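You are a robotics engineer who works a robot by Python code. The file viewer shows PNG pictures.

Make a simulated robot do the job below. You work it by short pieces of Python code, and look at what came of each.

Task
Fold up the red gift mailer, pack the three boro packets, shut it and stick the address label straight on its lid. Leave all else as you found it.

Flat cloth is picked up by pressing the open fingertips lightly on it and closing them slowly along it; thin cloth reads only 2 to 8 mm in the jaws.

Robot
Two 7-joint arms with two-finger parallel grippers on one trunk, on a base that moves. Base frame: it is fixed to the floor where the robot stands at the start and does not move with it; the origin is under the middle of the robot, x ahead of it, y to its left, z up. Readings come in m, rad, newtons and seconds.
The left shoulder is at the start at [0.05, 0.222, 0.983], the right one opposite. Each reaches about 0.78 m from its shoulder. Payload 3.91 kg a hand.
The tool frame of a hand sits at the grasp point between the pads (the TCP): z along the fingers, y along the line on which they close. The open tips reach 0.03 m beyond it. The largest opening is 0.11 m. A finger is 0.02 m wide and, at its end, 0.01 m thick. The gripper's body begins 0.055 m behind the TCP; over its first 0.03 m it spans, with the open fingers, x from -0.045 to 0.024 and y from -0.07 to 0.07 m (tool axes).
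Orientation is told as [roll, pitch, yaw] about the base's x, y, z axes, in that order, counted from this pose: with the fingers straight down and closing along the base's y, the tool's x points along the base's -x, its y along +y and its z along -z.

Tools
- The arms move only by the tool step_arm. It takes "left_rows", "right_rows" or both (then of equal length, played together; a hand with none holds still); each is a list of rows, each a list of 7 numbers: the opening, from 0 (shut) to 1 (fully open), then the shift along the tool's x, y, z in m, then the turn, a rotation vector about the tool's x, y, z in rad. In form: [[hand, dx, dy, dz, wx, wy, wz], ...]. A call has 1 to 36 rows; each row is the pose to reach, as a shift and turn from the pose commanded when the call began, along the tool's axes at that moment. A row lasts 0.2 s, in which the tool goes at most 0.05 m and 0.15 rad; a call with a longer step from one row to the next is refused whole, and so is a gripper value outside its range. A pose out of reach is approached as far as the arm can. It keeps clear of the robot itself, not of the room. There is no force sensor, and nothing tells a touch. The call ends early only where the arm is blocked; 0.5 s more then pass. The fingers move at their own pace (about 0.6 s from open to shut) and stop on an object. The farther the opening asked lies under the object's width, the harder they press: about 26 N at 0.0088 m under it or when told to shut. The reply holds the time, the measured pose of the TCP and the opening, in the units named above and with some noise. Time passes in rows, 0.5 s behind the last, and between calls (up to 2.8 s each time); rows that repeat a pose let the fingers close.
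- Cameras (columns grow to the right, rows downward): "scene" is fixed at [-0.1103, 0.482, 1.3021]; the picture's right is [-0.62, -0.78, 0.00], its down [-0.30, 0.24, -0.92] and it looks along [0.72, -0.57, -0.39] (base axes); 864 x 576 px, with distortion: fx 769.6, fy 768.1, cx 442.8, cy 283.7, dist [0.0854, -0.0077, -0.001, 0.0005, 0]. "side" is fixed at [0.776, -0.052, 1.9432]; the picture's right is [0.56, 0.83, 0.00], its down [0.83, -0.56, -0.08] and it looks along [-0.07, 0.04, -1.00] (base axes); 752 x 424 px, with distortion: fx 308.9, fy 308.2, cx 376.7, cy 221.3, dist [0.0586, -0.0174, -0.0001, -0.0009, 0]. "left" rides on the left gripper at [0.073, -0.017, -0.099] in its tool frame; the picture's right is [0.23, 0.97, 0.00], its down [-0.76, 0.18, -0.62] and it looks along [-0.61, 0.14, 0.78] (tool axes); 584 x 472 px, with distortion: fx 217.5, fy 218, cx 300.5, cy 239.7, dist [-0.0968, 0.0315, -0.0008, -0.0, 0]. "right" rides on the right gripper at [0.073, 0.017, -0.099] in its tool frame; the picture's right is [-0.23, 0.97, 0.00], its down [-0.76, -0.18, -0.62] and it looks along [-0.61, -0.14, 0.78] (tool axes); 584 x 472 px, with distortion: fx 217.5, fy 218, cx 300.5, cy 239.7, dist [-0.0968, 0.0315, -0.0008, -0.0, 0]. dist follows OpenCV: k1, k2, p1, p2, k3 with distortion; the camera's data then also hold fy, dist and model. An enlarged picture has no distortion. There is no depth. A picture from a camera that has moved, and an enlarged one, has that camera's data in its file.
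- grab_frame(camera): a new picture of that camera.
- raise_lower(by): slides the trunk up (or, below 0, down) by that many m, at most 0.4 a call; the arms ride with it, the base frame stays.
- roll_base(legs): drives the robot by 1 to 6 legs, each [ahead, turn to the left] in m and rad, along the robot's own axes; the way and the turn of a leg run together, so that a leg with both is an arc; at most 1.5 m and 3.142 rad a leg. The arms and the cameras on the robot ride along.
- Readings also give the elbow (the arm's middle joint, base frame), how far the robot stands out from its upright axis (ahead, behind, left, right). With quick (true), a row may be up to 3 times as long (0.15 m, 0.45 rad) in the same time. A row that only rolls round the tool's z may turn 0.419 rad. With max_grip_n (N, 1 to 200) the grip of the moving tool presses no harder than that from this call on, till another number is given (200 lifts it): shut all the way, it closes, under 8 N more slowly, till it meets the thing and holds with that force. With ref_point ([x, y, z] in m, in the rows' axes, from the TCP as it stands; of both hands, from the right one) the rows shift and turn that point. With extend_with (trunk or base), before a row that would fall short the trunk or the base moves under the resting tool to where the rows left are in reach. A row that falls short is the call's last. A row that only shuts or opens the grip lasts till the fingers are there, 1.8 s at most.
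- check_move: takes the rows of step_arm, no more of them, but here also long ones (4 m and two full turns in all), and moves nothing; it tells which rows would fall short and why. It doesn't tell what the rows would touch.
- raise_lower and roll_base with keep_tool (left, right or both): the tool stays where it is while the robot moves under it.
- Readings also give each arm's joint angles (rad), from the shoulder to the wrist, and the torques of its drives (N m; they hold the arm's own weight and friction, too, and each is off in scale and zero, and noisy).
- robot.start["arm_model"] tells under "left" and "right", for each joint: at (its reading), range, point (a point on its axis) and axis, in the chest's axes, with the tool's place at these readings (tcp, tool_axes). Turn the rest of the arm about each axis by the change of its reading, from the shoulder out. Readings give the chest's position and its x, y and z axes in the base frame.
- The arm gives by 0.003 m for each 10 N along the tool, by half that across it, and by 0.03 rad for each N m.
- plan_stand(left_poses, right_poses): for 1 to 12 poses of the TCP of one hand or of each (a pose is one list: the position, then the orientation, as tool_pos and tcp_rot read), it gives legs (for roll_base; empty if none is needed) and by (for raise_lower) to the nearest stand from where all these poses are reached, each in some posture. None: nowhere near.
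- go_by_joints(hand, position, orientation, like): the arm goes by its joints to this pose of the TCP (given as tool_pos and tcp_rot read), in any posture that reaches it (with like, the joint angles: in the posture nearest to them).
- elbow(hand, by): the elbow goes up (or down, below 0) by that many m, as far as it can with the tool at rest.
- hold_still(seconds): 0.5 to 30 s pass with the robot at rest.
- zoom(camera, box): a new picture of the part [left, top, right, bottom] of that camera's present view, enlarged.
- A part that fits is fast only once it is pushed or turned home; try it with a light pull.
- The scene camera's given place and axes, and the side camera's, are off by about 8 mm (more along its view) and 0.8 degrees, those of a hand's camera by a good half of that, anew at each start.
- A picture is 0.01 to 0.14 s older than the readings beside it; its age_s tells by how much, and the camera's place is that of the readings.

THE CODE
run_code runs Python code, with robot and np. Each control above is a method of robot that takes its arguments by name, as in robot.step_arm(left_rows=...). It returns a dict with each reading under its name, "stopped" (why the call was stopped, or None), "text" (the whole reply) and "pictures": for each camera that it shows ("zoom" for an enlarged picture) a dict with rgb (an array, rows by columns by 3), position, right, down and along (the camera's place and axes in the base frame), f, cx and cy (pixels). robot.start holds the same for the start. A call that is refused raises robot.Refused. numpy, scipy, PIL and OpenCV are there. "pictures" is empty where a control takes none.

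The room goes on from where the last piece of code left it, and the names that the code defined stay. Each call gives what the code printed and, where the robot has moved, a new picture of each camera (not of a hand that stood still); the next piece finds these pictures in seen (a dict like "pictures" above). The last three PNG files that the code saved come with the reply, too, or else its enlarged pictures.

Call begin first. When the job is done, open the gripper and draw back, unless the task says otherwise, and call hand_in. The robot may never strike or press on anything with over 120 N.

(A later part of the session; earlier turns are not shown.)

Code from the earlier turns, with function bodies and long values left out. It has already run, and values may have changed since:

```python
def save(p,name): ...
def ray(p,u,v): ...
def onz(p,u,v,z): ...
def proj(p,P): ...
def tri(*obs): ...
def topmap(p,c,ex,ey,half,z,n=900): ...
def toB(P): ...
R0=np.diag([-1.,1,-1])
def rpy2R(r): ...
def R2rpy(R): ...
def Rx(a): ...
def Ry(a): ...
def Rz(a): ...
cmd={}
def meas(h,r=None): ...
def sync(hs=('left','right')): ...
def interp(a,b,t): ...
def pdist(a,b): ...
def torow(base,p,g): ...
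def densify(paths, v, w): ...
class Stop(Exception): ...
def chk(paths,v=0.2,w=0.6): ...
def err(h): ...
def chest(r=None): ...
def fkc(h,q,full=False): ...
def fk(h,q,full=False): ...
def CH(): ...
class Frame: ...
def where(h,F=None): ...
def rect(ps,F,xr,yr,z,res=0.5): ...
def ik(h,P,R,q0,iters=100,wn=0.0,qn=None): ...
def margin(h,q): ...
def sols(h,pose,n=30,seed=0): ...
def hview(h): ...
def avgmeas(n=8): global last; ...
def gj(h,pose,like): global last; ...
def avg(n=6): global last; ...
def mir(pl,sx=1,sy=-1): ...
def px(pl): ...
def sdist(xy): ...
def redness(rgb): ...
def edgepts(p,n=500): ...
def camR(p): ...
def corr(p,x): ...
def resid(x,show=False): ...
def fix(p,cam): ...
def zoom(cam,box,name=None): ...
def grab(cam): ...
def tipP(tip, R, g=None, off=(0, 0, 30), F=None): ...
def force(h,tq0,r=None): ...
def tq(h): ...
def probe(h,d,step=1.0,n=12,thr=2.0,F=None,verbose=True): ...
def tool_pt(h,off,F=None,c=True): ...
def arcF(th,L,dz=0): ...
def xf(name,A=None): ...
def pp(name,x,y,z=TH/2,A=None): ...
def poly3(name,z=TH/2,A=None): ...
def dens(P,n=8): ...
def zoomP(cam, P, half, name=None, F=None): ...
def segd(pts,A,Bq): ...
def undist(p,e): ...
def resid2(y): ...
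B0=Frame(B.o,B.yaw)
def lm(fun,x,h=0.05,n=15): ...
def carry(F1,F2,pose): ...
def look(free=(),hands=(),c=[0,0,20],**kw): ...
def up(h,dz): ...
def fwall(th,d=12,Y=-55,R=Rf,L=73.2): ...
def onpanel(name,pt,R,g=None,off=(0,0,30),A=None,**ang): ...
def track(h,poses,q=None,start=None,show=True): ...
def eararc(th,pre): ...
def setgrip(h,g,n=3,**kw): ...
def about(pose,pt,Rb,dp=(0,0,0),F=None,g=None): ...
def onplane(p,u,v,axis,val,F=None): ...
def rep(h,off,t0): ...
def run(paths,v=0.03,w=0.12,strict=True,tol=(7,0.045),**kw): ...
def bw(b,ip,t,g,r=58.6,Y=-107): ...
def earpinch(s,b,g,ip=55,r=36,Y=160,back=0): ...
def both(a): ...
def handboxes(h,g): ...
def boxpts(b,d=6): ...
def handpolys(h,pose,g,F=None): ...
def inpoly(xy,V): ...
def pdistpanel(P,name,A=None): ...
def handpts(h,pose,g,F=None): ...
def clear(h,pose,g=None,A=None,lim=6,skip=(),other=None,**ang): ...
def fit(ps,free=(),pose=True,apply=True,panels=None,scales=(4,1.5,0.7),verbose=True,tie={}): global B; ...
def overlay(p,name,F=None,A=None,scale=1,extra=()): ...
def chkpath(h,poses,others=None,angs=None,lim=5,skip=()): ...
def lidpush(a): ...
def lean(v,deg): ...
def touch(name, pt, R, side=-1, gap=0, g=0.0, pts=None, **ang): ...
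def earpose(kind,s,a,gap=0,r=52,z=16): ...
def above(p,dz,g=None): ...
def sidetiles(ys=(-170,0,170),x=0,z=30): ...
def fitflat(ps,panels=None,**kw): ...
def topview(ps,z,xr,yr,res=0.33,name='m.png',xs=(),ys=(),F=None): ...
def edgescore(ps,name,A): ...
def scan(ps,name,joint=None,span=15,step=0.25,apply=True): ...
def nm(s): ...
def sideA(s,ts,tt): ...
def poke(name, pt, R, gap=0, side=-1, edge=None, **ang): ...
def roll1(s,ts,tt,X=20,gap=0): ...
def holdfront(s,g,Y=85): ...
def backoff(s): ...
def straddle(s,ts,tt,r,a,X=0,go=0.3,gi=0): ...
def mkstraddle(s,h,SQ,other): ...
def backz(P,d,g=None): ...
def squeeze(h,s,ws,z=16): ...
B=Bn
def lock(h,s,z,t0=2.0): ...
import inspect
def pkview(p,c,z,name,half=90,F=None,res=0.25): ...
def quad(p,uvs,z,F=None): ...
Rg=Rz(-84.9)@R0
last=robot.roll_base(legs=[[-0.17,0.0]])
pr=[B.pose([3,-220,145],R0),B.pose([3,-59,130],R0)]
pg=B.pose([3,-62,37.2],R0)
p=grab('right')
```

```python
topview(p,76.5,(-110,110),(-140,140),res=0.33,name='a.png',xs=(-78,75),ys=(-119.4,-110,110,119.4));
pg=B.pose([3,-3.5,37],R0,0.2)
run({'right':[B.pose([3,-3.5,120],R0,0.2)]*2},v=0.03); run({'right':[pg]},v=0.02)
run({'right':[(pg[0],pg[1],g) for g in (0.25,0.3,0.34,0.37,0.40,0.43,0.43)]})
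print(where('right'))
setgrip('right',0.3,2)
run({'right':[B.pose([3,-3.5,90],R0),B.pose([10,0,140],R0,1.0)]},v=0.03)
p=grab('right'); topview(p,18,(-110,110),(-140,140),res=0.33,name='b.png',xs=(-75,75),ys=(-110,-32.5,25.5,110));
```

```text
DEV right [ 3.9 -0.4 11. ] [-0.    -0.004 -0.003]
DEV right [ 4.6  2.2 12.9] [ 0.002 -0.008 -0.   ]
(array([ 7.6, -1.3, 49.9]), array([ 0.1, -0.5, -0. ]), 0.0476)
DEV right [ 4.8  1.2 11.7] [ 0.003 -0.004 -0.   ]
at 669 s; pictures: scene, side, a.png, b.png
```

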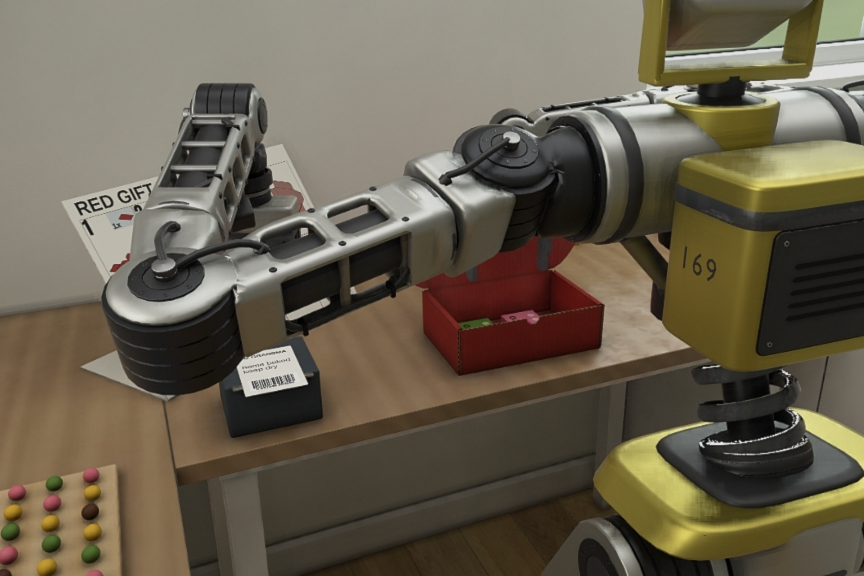

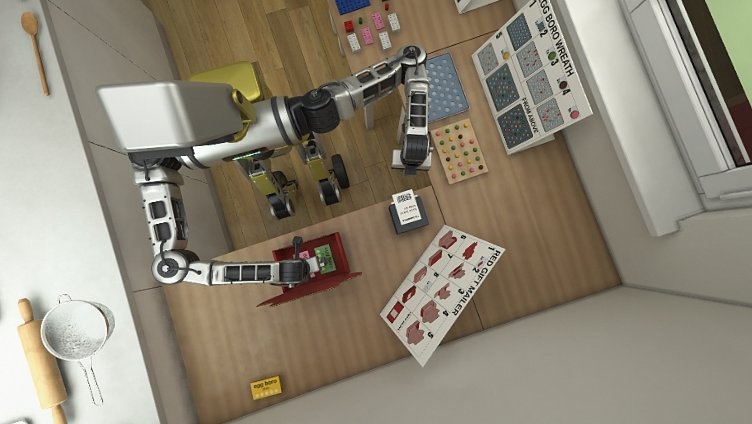

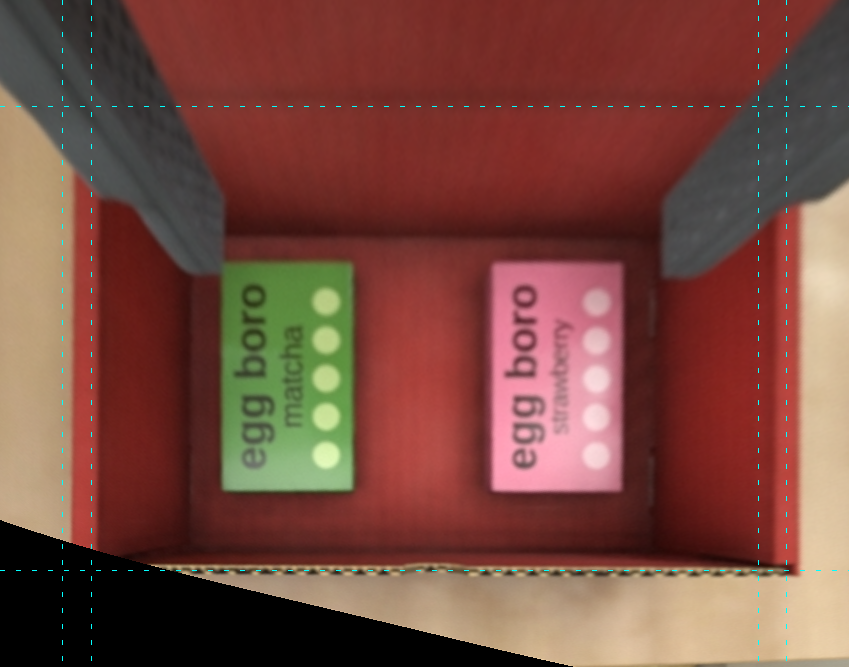

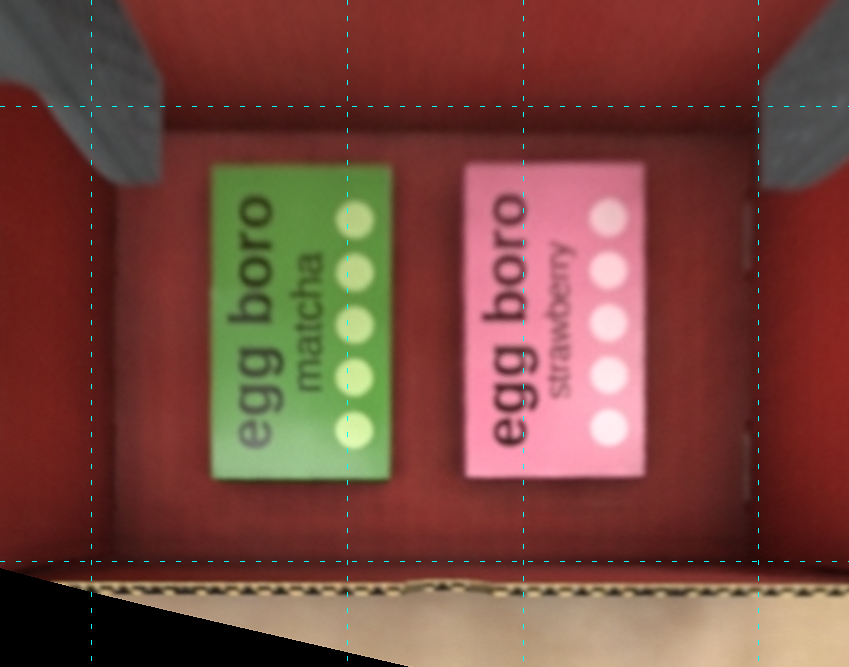

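```python
setgrip('right',0.0,5,max_grip_n=200); print(where('right'))
assert last['right_width']<0.003
pg=B.pose([3,-1.1,56],R0,0.0)
run({'right':[above(pg,40),pg]},v=0.02); print(where('right'))
p=grab('right'); z=zoomP('right',[3,-1,18],80,'a.png'); topview(z,18,(-70,70),(-90,90),res=0.25,name='b.png',ys=(-11.1,8.9));
```

```text
(array([ 10.9,  -3.1, 139.5]), array([ 0.1, -0.2, -0.2]), 0.0001)
(array([ 3.3, -0.9, 54.8]), array([ 0.1, -0.1, -0.2]), 0.0001)
at 673 s; pictures: scene, right, side, a.png, b.png
```

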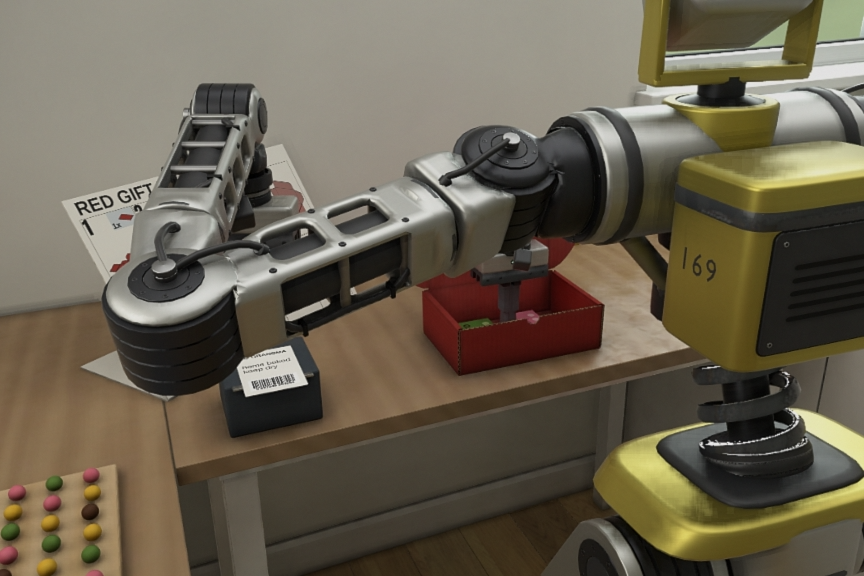

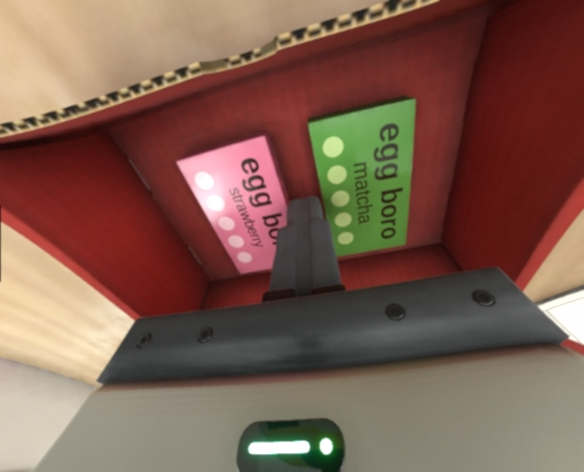

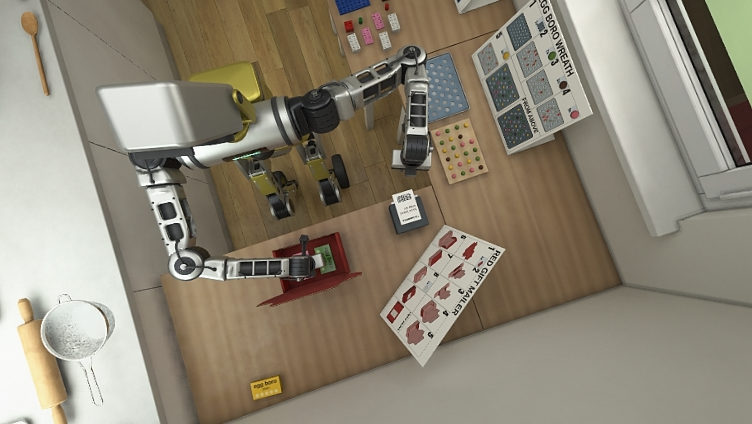

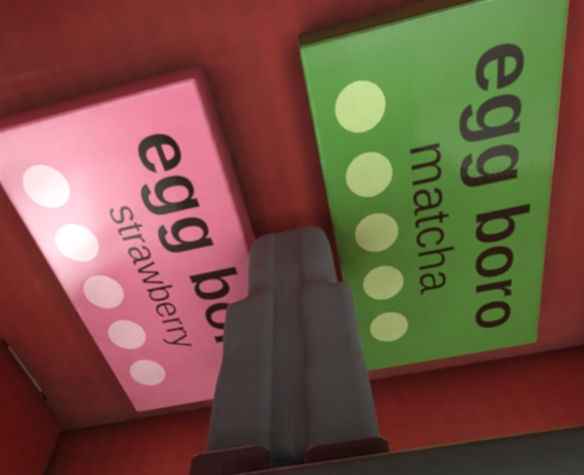

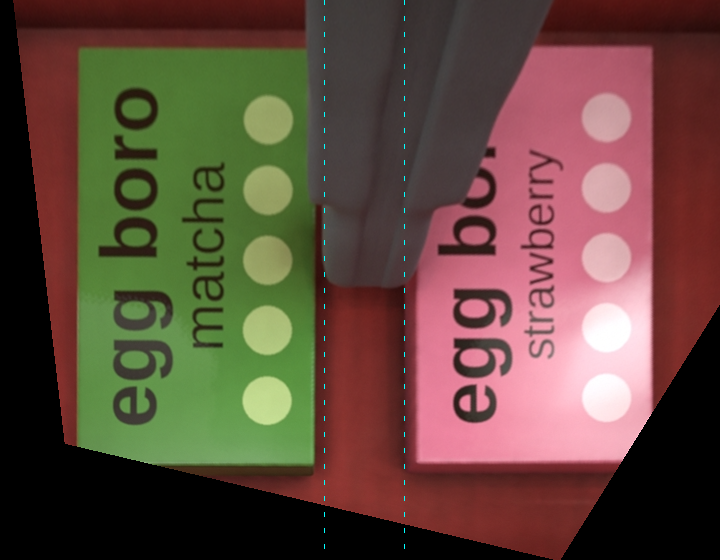

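```python
run({'right':[B.pose([3,-1.4,53],R0)]},v=0.005)
f,t0=probe('right',[0,0,-1],step=2.0,n=7,thr=3.0); print(where('right'))
assert where('right')[0][2]<42 and f<3
run({'right':[B.pose([3,-1.4-1.6*i/9,39],R0,g) for i,g in enumerate((0.05,0.1,0.15,0.2,0.25,0.3,0.34,0.37,0.40,0.43))]}); setgrip('right',0.43,2)
print(where('right'))
setgrip('right',0.3,3)
run({'right':[B.pose([3,-3,90],R0),B.pose([10,0,140],R0,1.0)]},v=0.03)
p=grab('right'); topview(p,18,(-110,110),(-140,140),res=0.33,name='b.png',xs=(-75,75),ys=(-110,-32.5,25.5,110));
```

```text
probe right 7 [array([ 0. , -0.1, -0.2]), array([ 0.1, -0.2, -0.3]), array([ 0.2,  0. , -0.6])]
(array([ 4.7, -0.4, 37.6]), array([ 0.1, -0.3,  0.1]), 0.0001)
(array([ 4.3, -2.4, 39.9]), array([ 0.1, -0.3,  0.1]), 0.047)
at 683 s; pictures: scene, right, side, b.png
```

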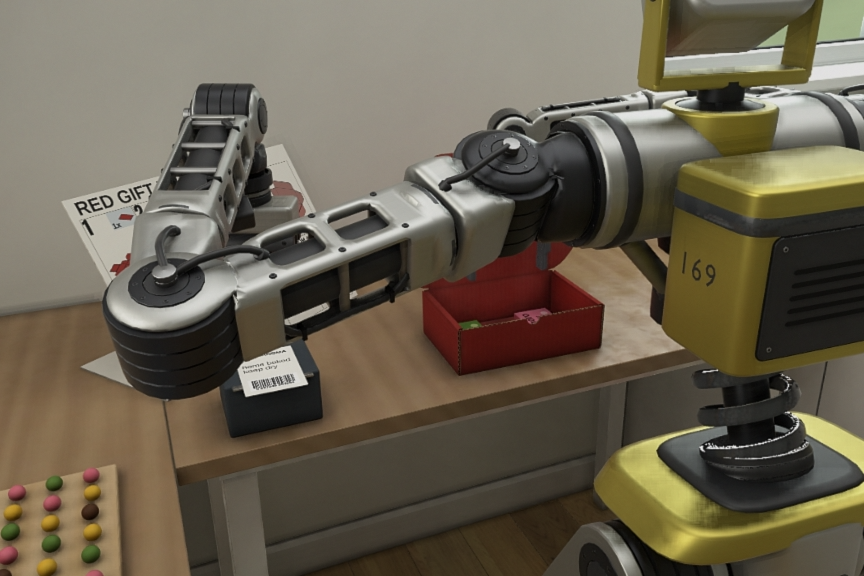

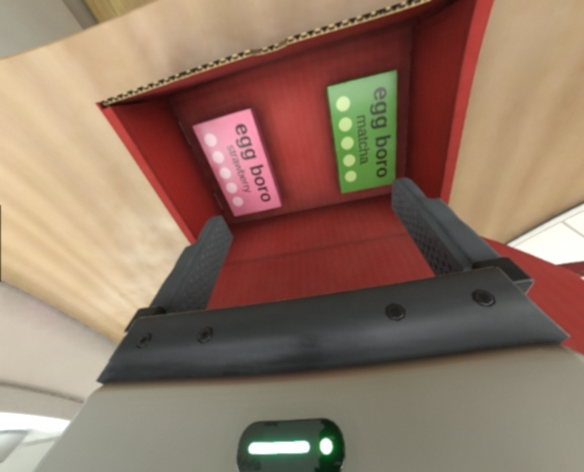

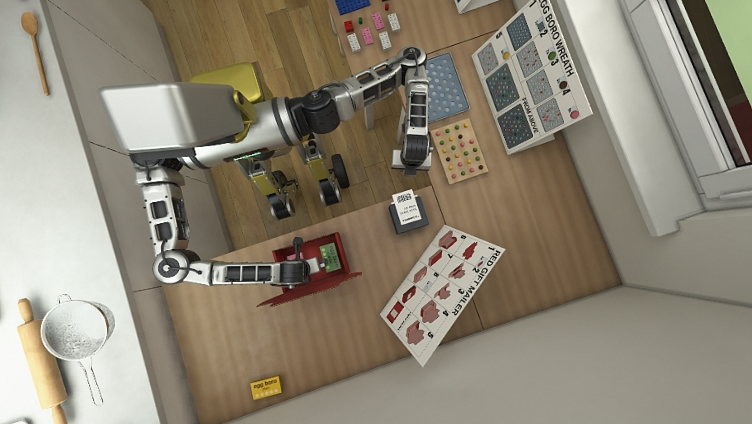

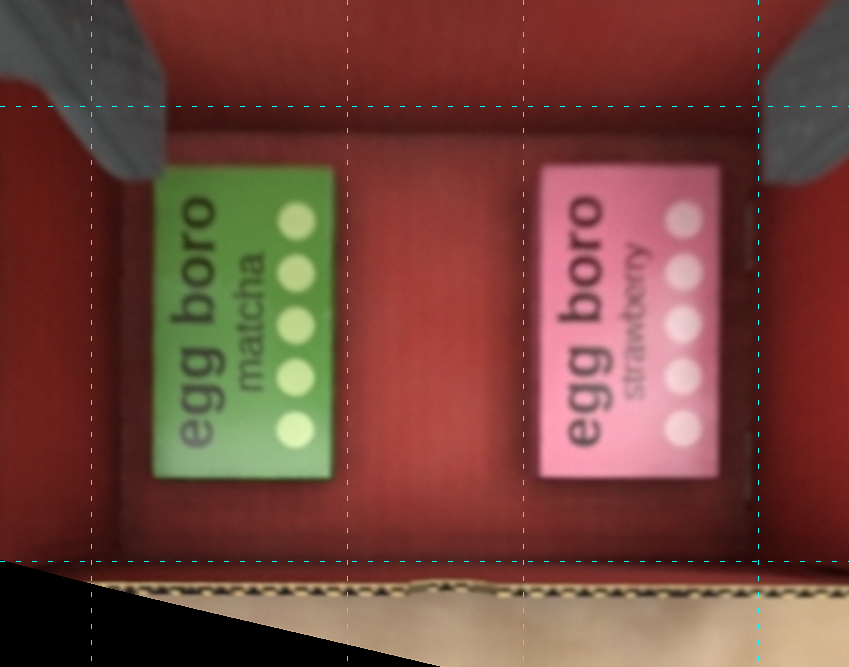

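```python
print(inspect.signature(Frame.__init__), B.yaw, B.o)
B=Frame(B.P([0.3,-3.6,0]),B.yaw); print(B0.inv(B.o), np.degrees(B.yaw-B0.yaw))
run({'right':[B.pose([0,-60,150],R0,1.0),B.pose([0,-330,160],R0,1.0)]},v=0.04)
last=robot.roll_base(legs=[[0.17,0.0]]); print(last['stopped'],last['robot x, y, heading']); sync(['left','right'])
print(where('left',B0),where('right',B0), B0.inv(last['chest position']))
Rt=Rz(-4)@Ry(-15)@R0
pg=tipP([349,-266,5],Rt,1.0,F=B0)
pr=[backz(pg,70)]
print(chk({'right':pr+[pg]})); track('right',pr+[pg])
run({'right':pr},v=0.03)
vy=zoomP('right',[349,-266,15],110,'b.png',F=B0); pkview(vy,(349,-266),15,'c.png');
```

```text
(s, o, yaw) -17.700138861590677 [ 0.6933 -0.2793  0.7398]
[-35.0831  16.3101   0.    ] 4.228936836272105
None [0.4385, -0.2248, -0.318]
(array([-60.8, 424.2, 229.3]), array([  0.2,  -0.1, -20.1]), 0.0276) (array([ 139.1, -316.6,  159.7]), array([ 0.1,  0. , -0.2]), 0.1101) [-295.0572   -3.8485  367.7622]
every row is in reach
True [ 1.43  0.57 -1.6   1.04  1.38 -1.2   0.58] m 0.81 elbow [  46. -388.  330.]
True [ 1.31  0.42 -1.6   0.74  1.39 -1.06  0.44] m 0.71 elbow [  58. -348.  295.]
at 689 s; pictures: scene, right, left, side, b.png, c.png
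```

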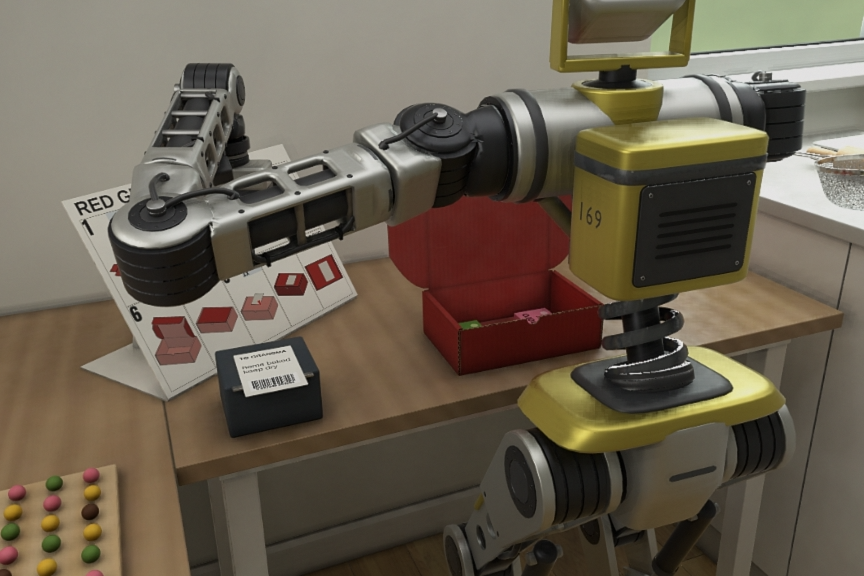

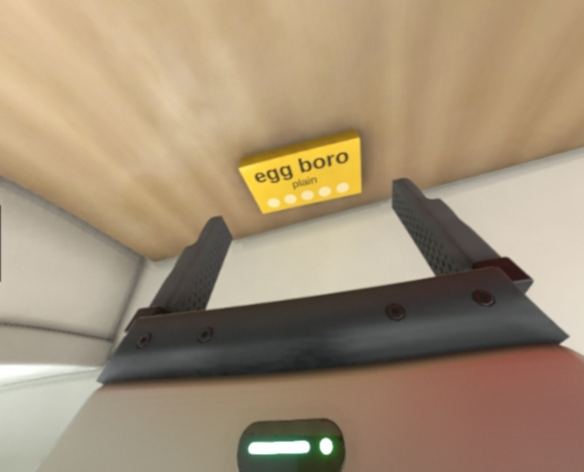

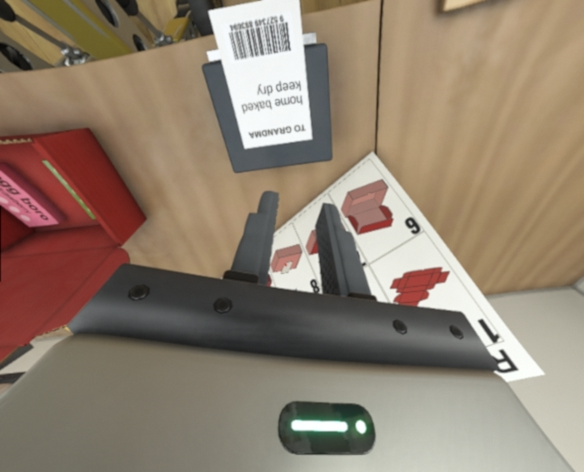

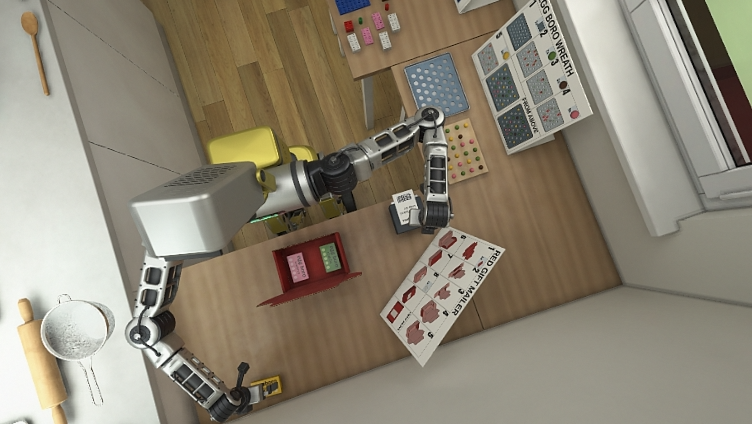

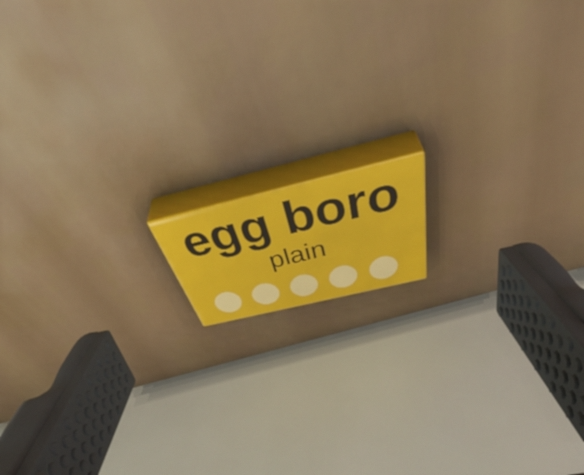

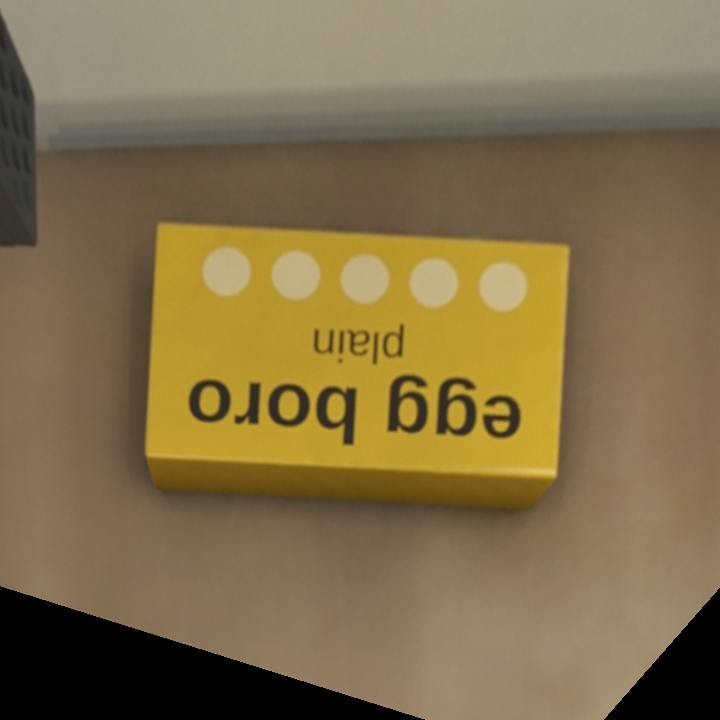

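```python
Rt=Rz(-3.05)@Ry(-15)@R0
pg=tipP([352.5,-265.4,5.5],Rt,1.0,F=B0)
run({'right':[above(pg,18)]},v=0.015); print(where('right',B0))
vy=zoomP('right',[351,-265,15],90,'b.png',F=B0)
T=lambda o: B0.inv(tool_pt('right',o))
p,R=meas('right'); print([B0.inv(p+R@np.array(o)/1000).round(1) for o in ([0,55,30],[0,-55,30])])
im=pkview(vy,(349,-266),15,'c.png');
```

```text
(array([ 344.6, -266. ,   52.5]), array([ -0., -15.,  -3.]), 0.1101)
[array([ 355.2, -211.5,   23.5]), array([ 349.5, -321.3,   23.5])]
at 690 s; pictures: scene, right, side, b.png, c.png
```

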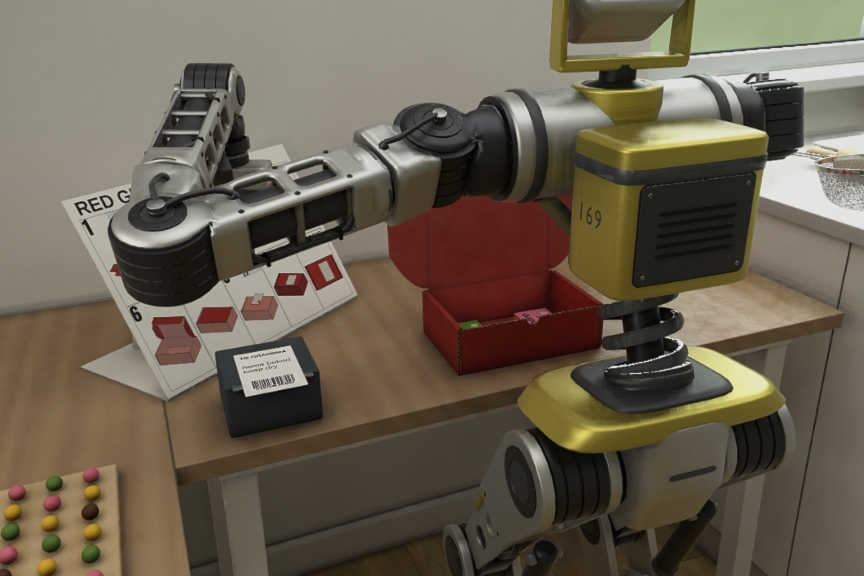

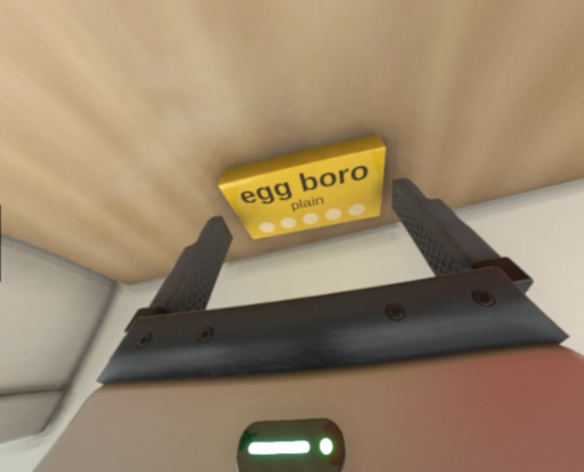

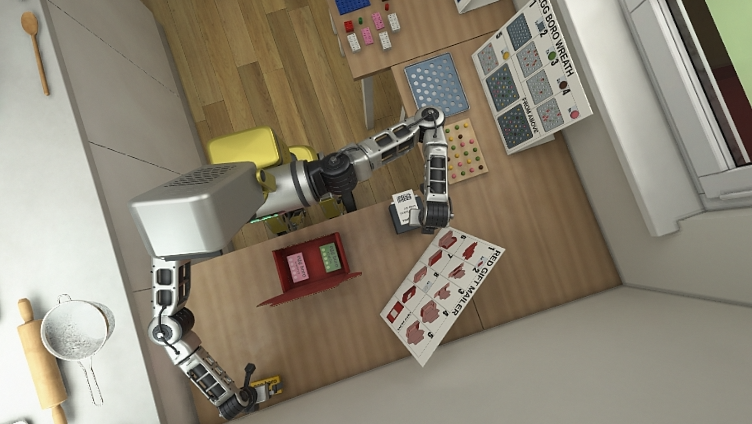

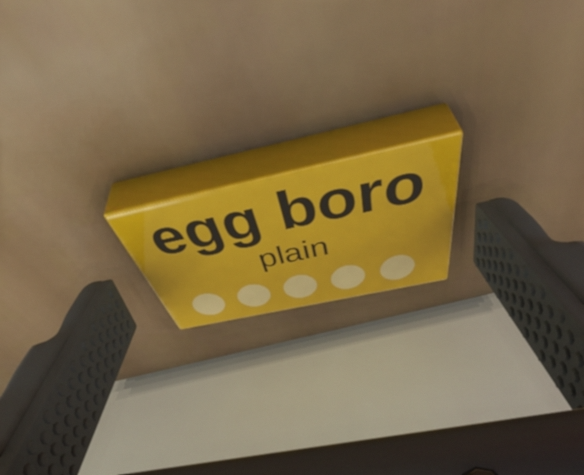

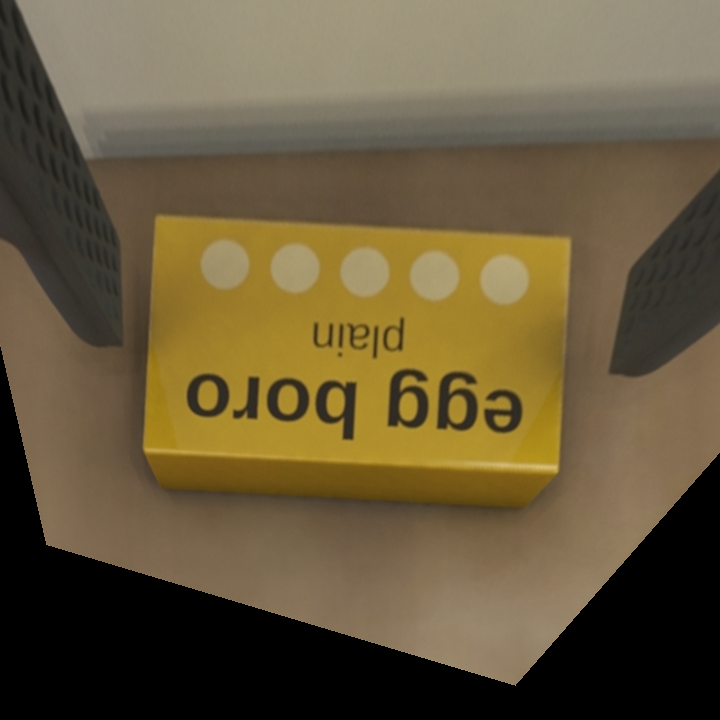

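```python
run({'right':[(cmd['right'][0]+B0.R@np.array([0,0.0006,0]),cmd['right'][1])]})
f,t0=probe('right',[0,0,-1],step=2.0,n=9,thr=3.0); print(where('right',B0),f)
assert f<3
setgrip('right',0.0,3,max_grip_n=10); setgrip('right',0.0,2)
print(where('right',B0)); pyg=cmd['right']
run({'right':[backz(cmd['right']+(0.0,),25)]},v=0.01)
run({'right':[tipP([280,-290,100],Rt,F=B0)]},v=0.025)
print(where('right',B0))
```

```text
probe right 9 [array([-0.4, -0. , -0.3]), array([-0.3, -0.3,  0.5]), array([-0.7, -0.2,  0.9])]
(array([ 343.4, -264.1,   35.6]), array([  0.1, -15.2,  -2.9]), 0.1101) 0.92351449806056
(array([ 343.4, -264.1,   35.5]), array([  0.1, -15.2,  -2.9]), 0.1006)
(array([ 270.4, -287.6,  131.5]), array([ -0.1, -15.2,  -2.8]), 0.1006)
at 700 s; pictures: scene, right, side
```

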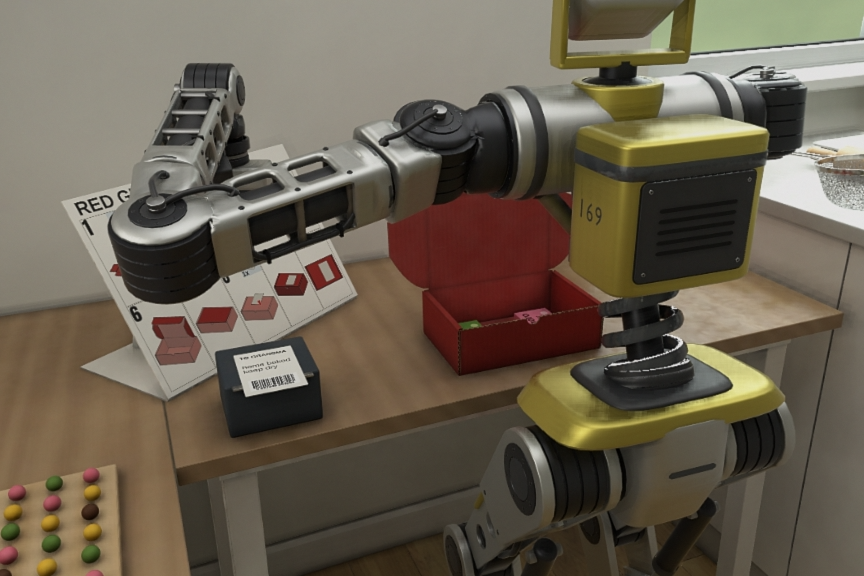

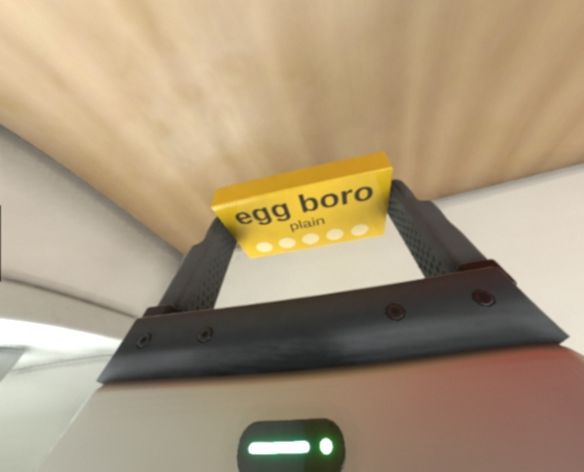

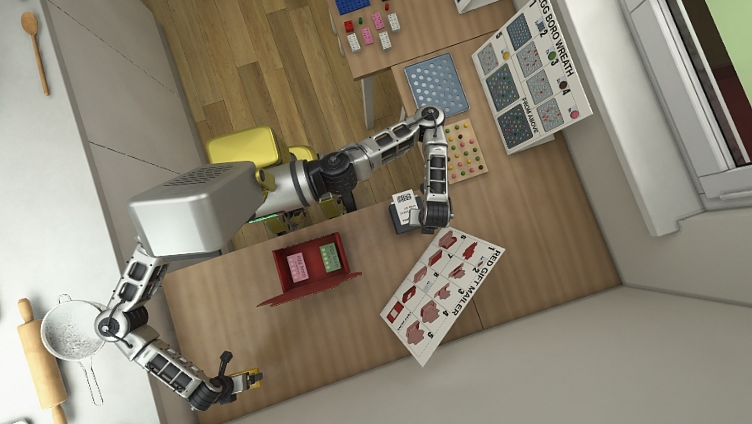

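```python
run({'right':[tipP([140,-330,120],Rz(-40)@Ry(-15)@R0,F=B0)]},v=0.03)
last=robot.roll_base(legs=[[-0.16,0.0]]); print(last['stopped'],last['robot x, y, heading']); sync(['left','right'])
print(where('left',B0),where('right'), B0.inv(last['chest position']))
Ry_=Rz(-90)@Ry(-15)@R0
pr=[tipP([-5,-240,120],Ry_,0.92),tipP([-3,-0.5,105],Ry_,0.92),tipP([0,-0.5,9],Ry_,0.98)]
chkpath('right',pr); print(chk({'right':pr})); track('right',pr)
```

```text
None [0.286, -0.1746, -0.314]
(array([-217.5,  426.1,  230.5]), array([  0.2,  -0.1, -20.1]), 0.0276) (array([   8.9, -339.2,  149. ]), array([  0.2, -15. , -40.1]), 0.1006) [-453.7843   -4.0096  367.5622]
2 {('tipp', 'base'): 3.6, ('tipm', 'base'): 3.6, ('blkm', 'front'): 4.6}
every row is in reach
True [ 1.41  0.76 -1.49  1.91  1.34 -1.82  2.69] m 0.19 elbow [-145. -435.  332.]
True [ 1.39 -0.01 -1.52  1.39  1.34 -1.85  2.94] m 0.06 elbow [ -77. -223.  316.]
True [ 1.24 -0.04 -1.64  1.25  1.21 -1.67  2.89] m 0.11 elbow [ -89. -213.  271.]
at 703 s; pictures: scene, right, left, side
```

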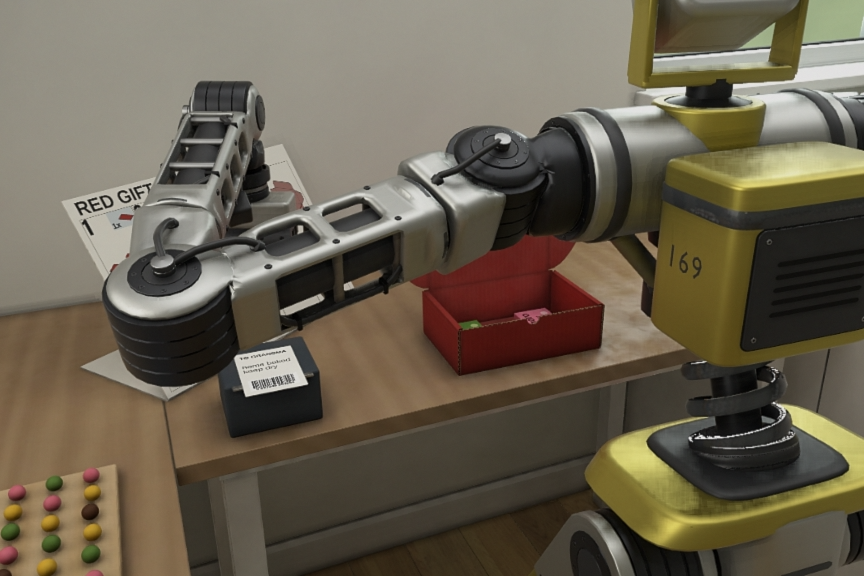

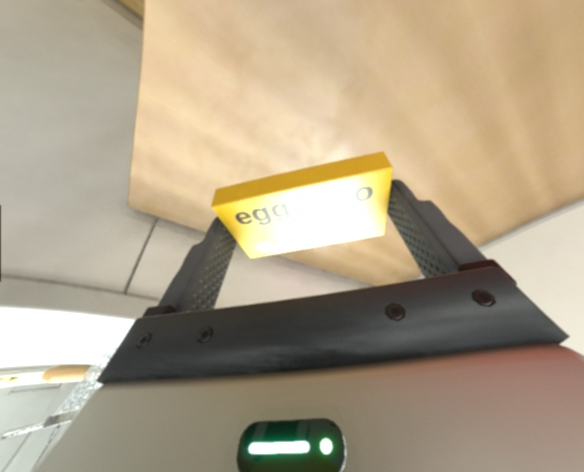

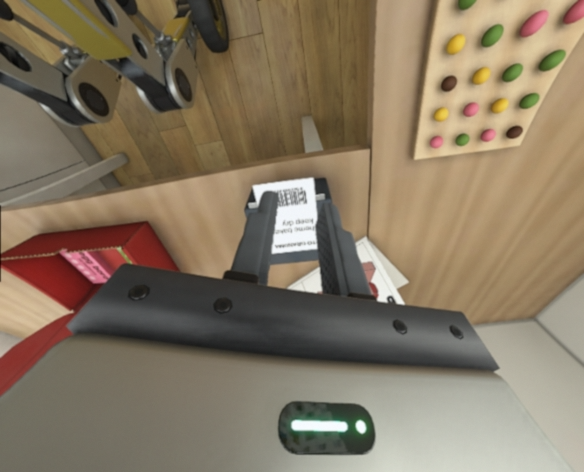

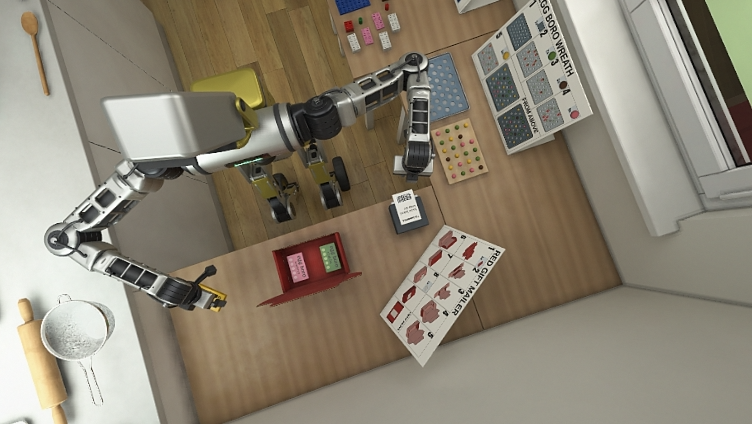

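```python
Ry_=Rz(90)@Ry(-15)@R0
pr=[tipP([-5,-300,120],Rz(25)@Ry(-15)@R0,0.92),tipP([-10,-260,115],Ry_,0.92),tipP([-3,-0.5,100],Ry_,0.92),tipP([0,-0.5,9],Ry_,0.98)]
chkpath('right',pr); print(chk({'right':pr})); track('right',pr)
run({'right':[(p[0],p[1],0.0) for p in pr[:3]]},v=0.03); print(where('right'))
p=grab('right'); topview(p,18,(-110,110),(-140,140),res=0.33,name='b.png',xs=(-75,75),ys=(-110,-29,29,110));
topview(p,76.5,(-110,110),(-140,140),res=0.33,name='a.png',xs=(-75,75),ys=(-119.4,-110,110,119.4));
```

```text
3 {('tipp', 'base'): 3.6, ('blkp', 'front'): 4.6, ('tipm', 'base'): 3.6}
every row is in reach
True [ 1.44  1.27 -1.54  2.1   1.38 -1.26  0.41] m 0.41 elbow [-266. -521.  354.]
True [ 1.43  1.13 -1.54  1.91  1.68 -1.32 -0.82] m 0.6 elbow [-229. -504.  349.]
True [ 1.44  0.37 -1.59  1.71  1.5  -1.27 -0.24] m 0.74 elbow [ -89. -333.  329.]
True [ 1.28  0.33 -1.69  1.59  1.37 -1.12 -0.3 ] m 0.73 elbow [ -95. -323.  284.]
(array([ -1.6,  -8.1, 127.9]), array([ -0.1, -15.1,  89.8]), 0.1006)
at 710 s; pictures: scene, right, side, b.png, a.png
```

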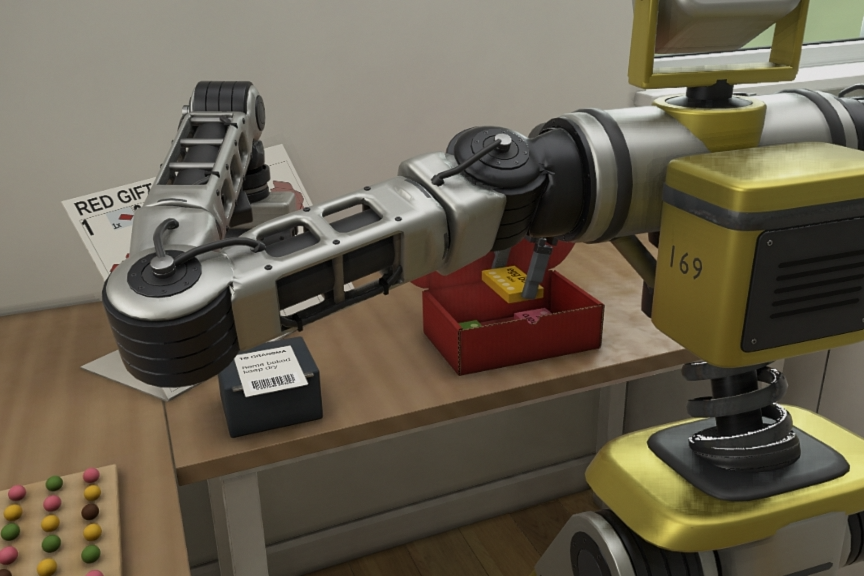

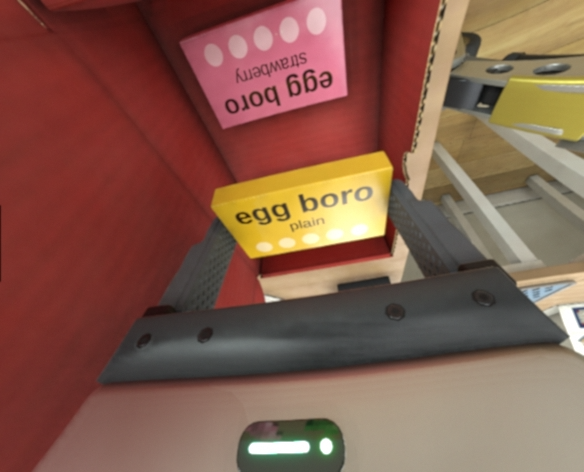

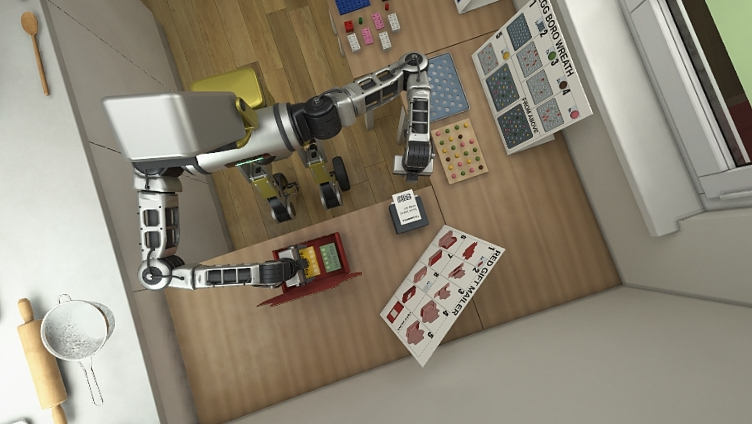

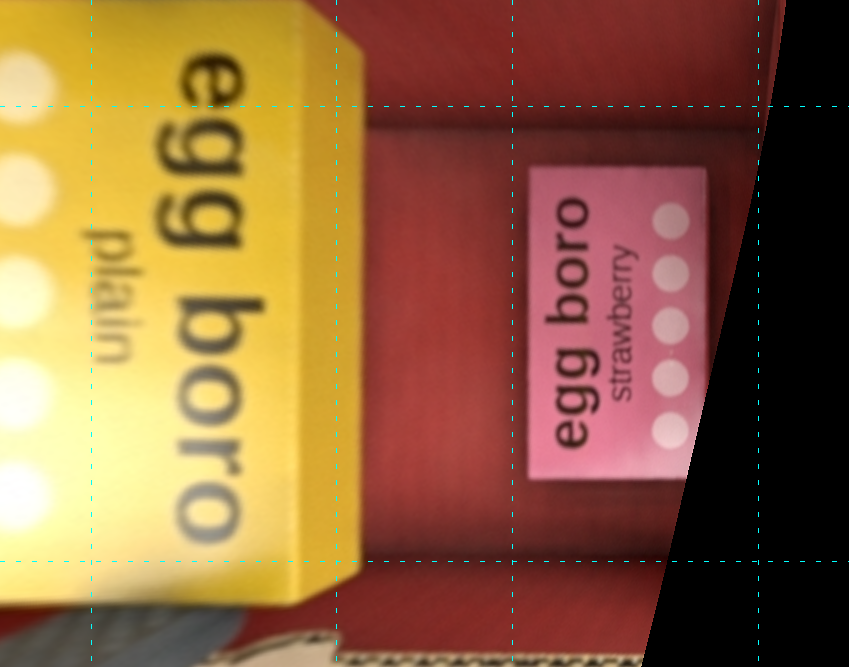

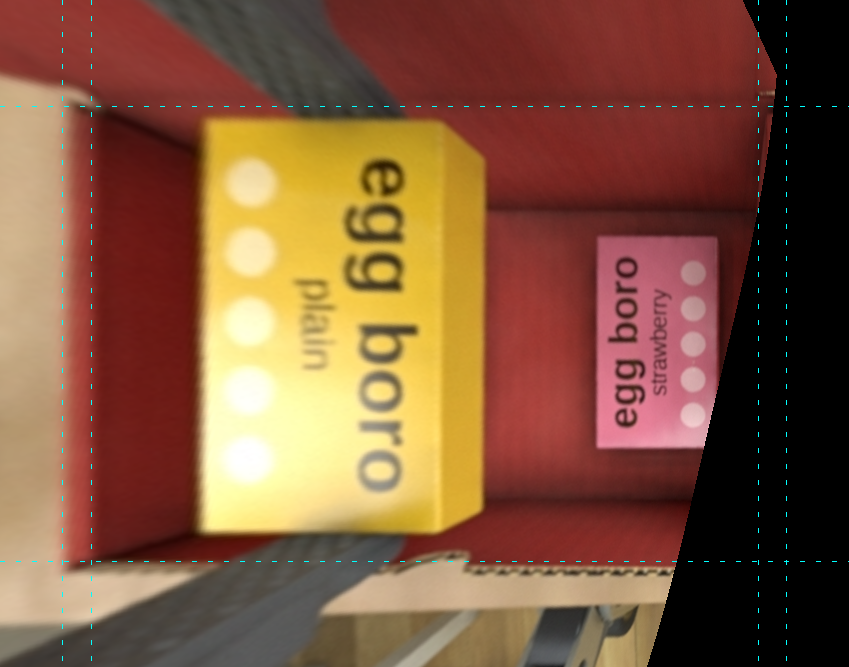

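```python
run({'right':[tipP([1.5,-0.7,70],Ry_),tipP([1.5,-0.7,28],Ry_)]},v=0.015); print(where('right'))
p=grab('right'); topview(p,36,(-90,90),(-110,110),res=0.33,name='b.png',ys=(-29.5,28.5));
f,t0=probe('right',[0,0,-1],step=2.1,n=9,thr=3.0); print(where('right'),f)
```

```text
(array([ 2.5, -6.5, 58.6]), array([  0.1, -15.1,  89.8]), 0.1006)
probe right 9 [array([-0.2, -1. ,  2.3]), array([-0.6, -0.7,  1.5]), array([ 0.1, -1.5,  4.6])]
(array([ 1.8, -7.1, 38. ]), array([  0.1, -15.1,  89.8]), 0.1006) 4.572934581182704
at 718 s; pictures: scene, right, side, b.png
```

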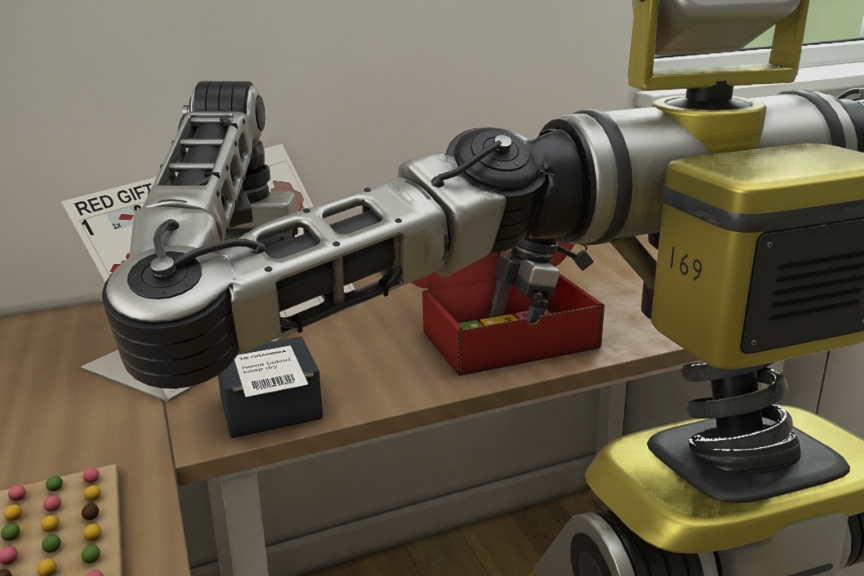

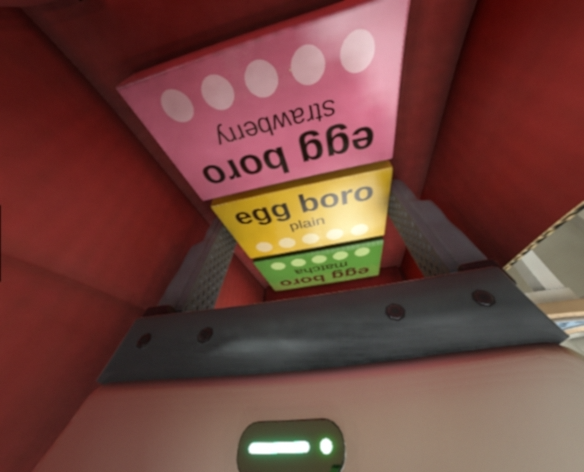

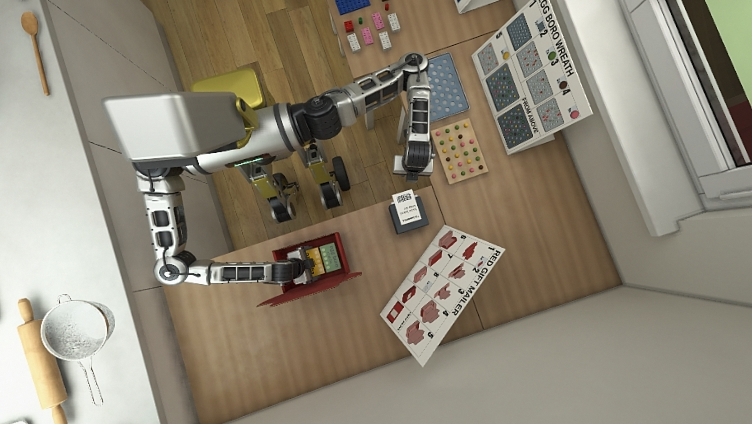

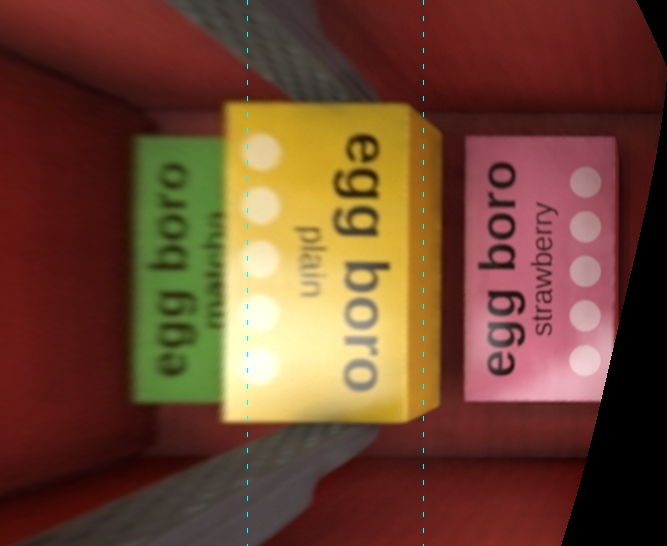

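```python
run({'right':[up('right',0.8)]})
setgrip('right',0.975,4,max_grip_n=200); print(where('right'))
run({'right':[up('right',25)]},v=0.01); run({'right':[tipP([0,-0.7,100],Ry_)]},v=0.02)
pr=[tipP([-30,-10,130],Rz(45)@R0,0.3),tipP([-10,0,130],R0,1.0)]
chkpath('right',pr); run({'right':pr},v=0.03)
p=grab('right'); topview(p,18,(-110,110),(-140,140),res=0.33,name='b.png',xs=(-75,75),ys=(-110,110));
topview(p,76.5,(-110,110),(-140,140),res=0.33,name='a.png',xs=(-78,75),ys=(-119.4,-110,110,119.4));
```

```text
(array([ 2.1, -7.3, 38. ]), array([  0.1, -15.1,  89.8]), 0.108)
at 725 s; pictures: scene, right, side, b.png, a.png
```

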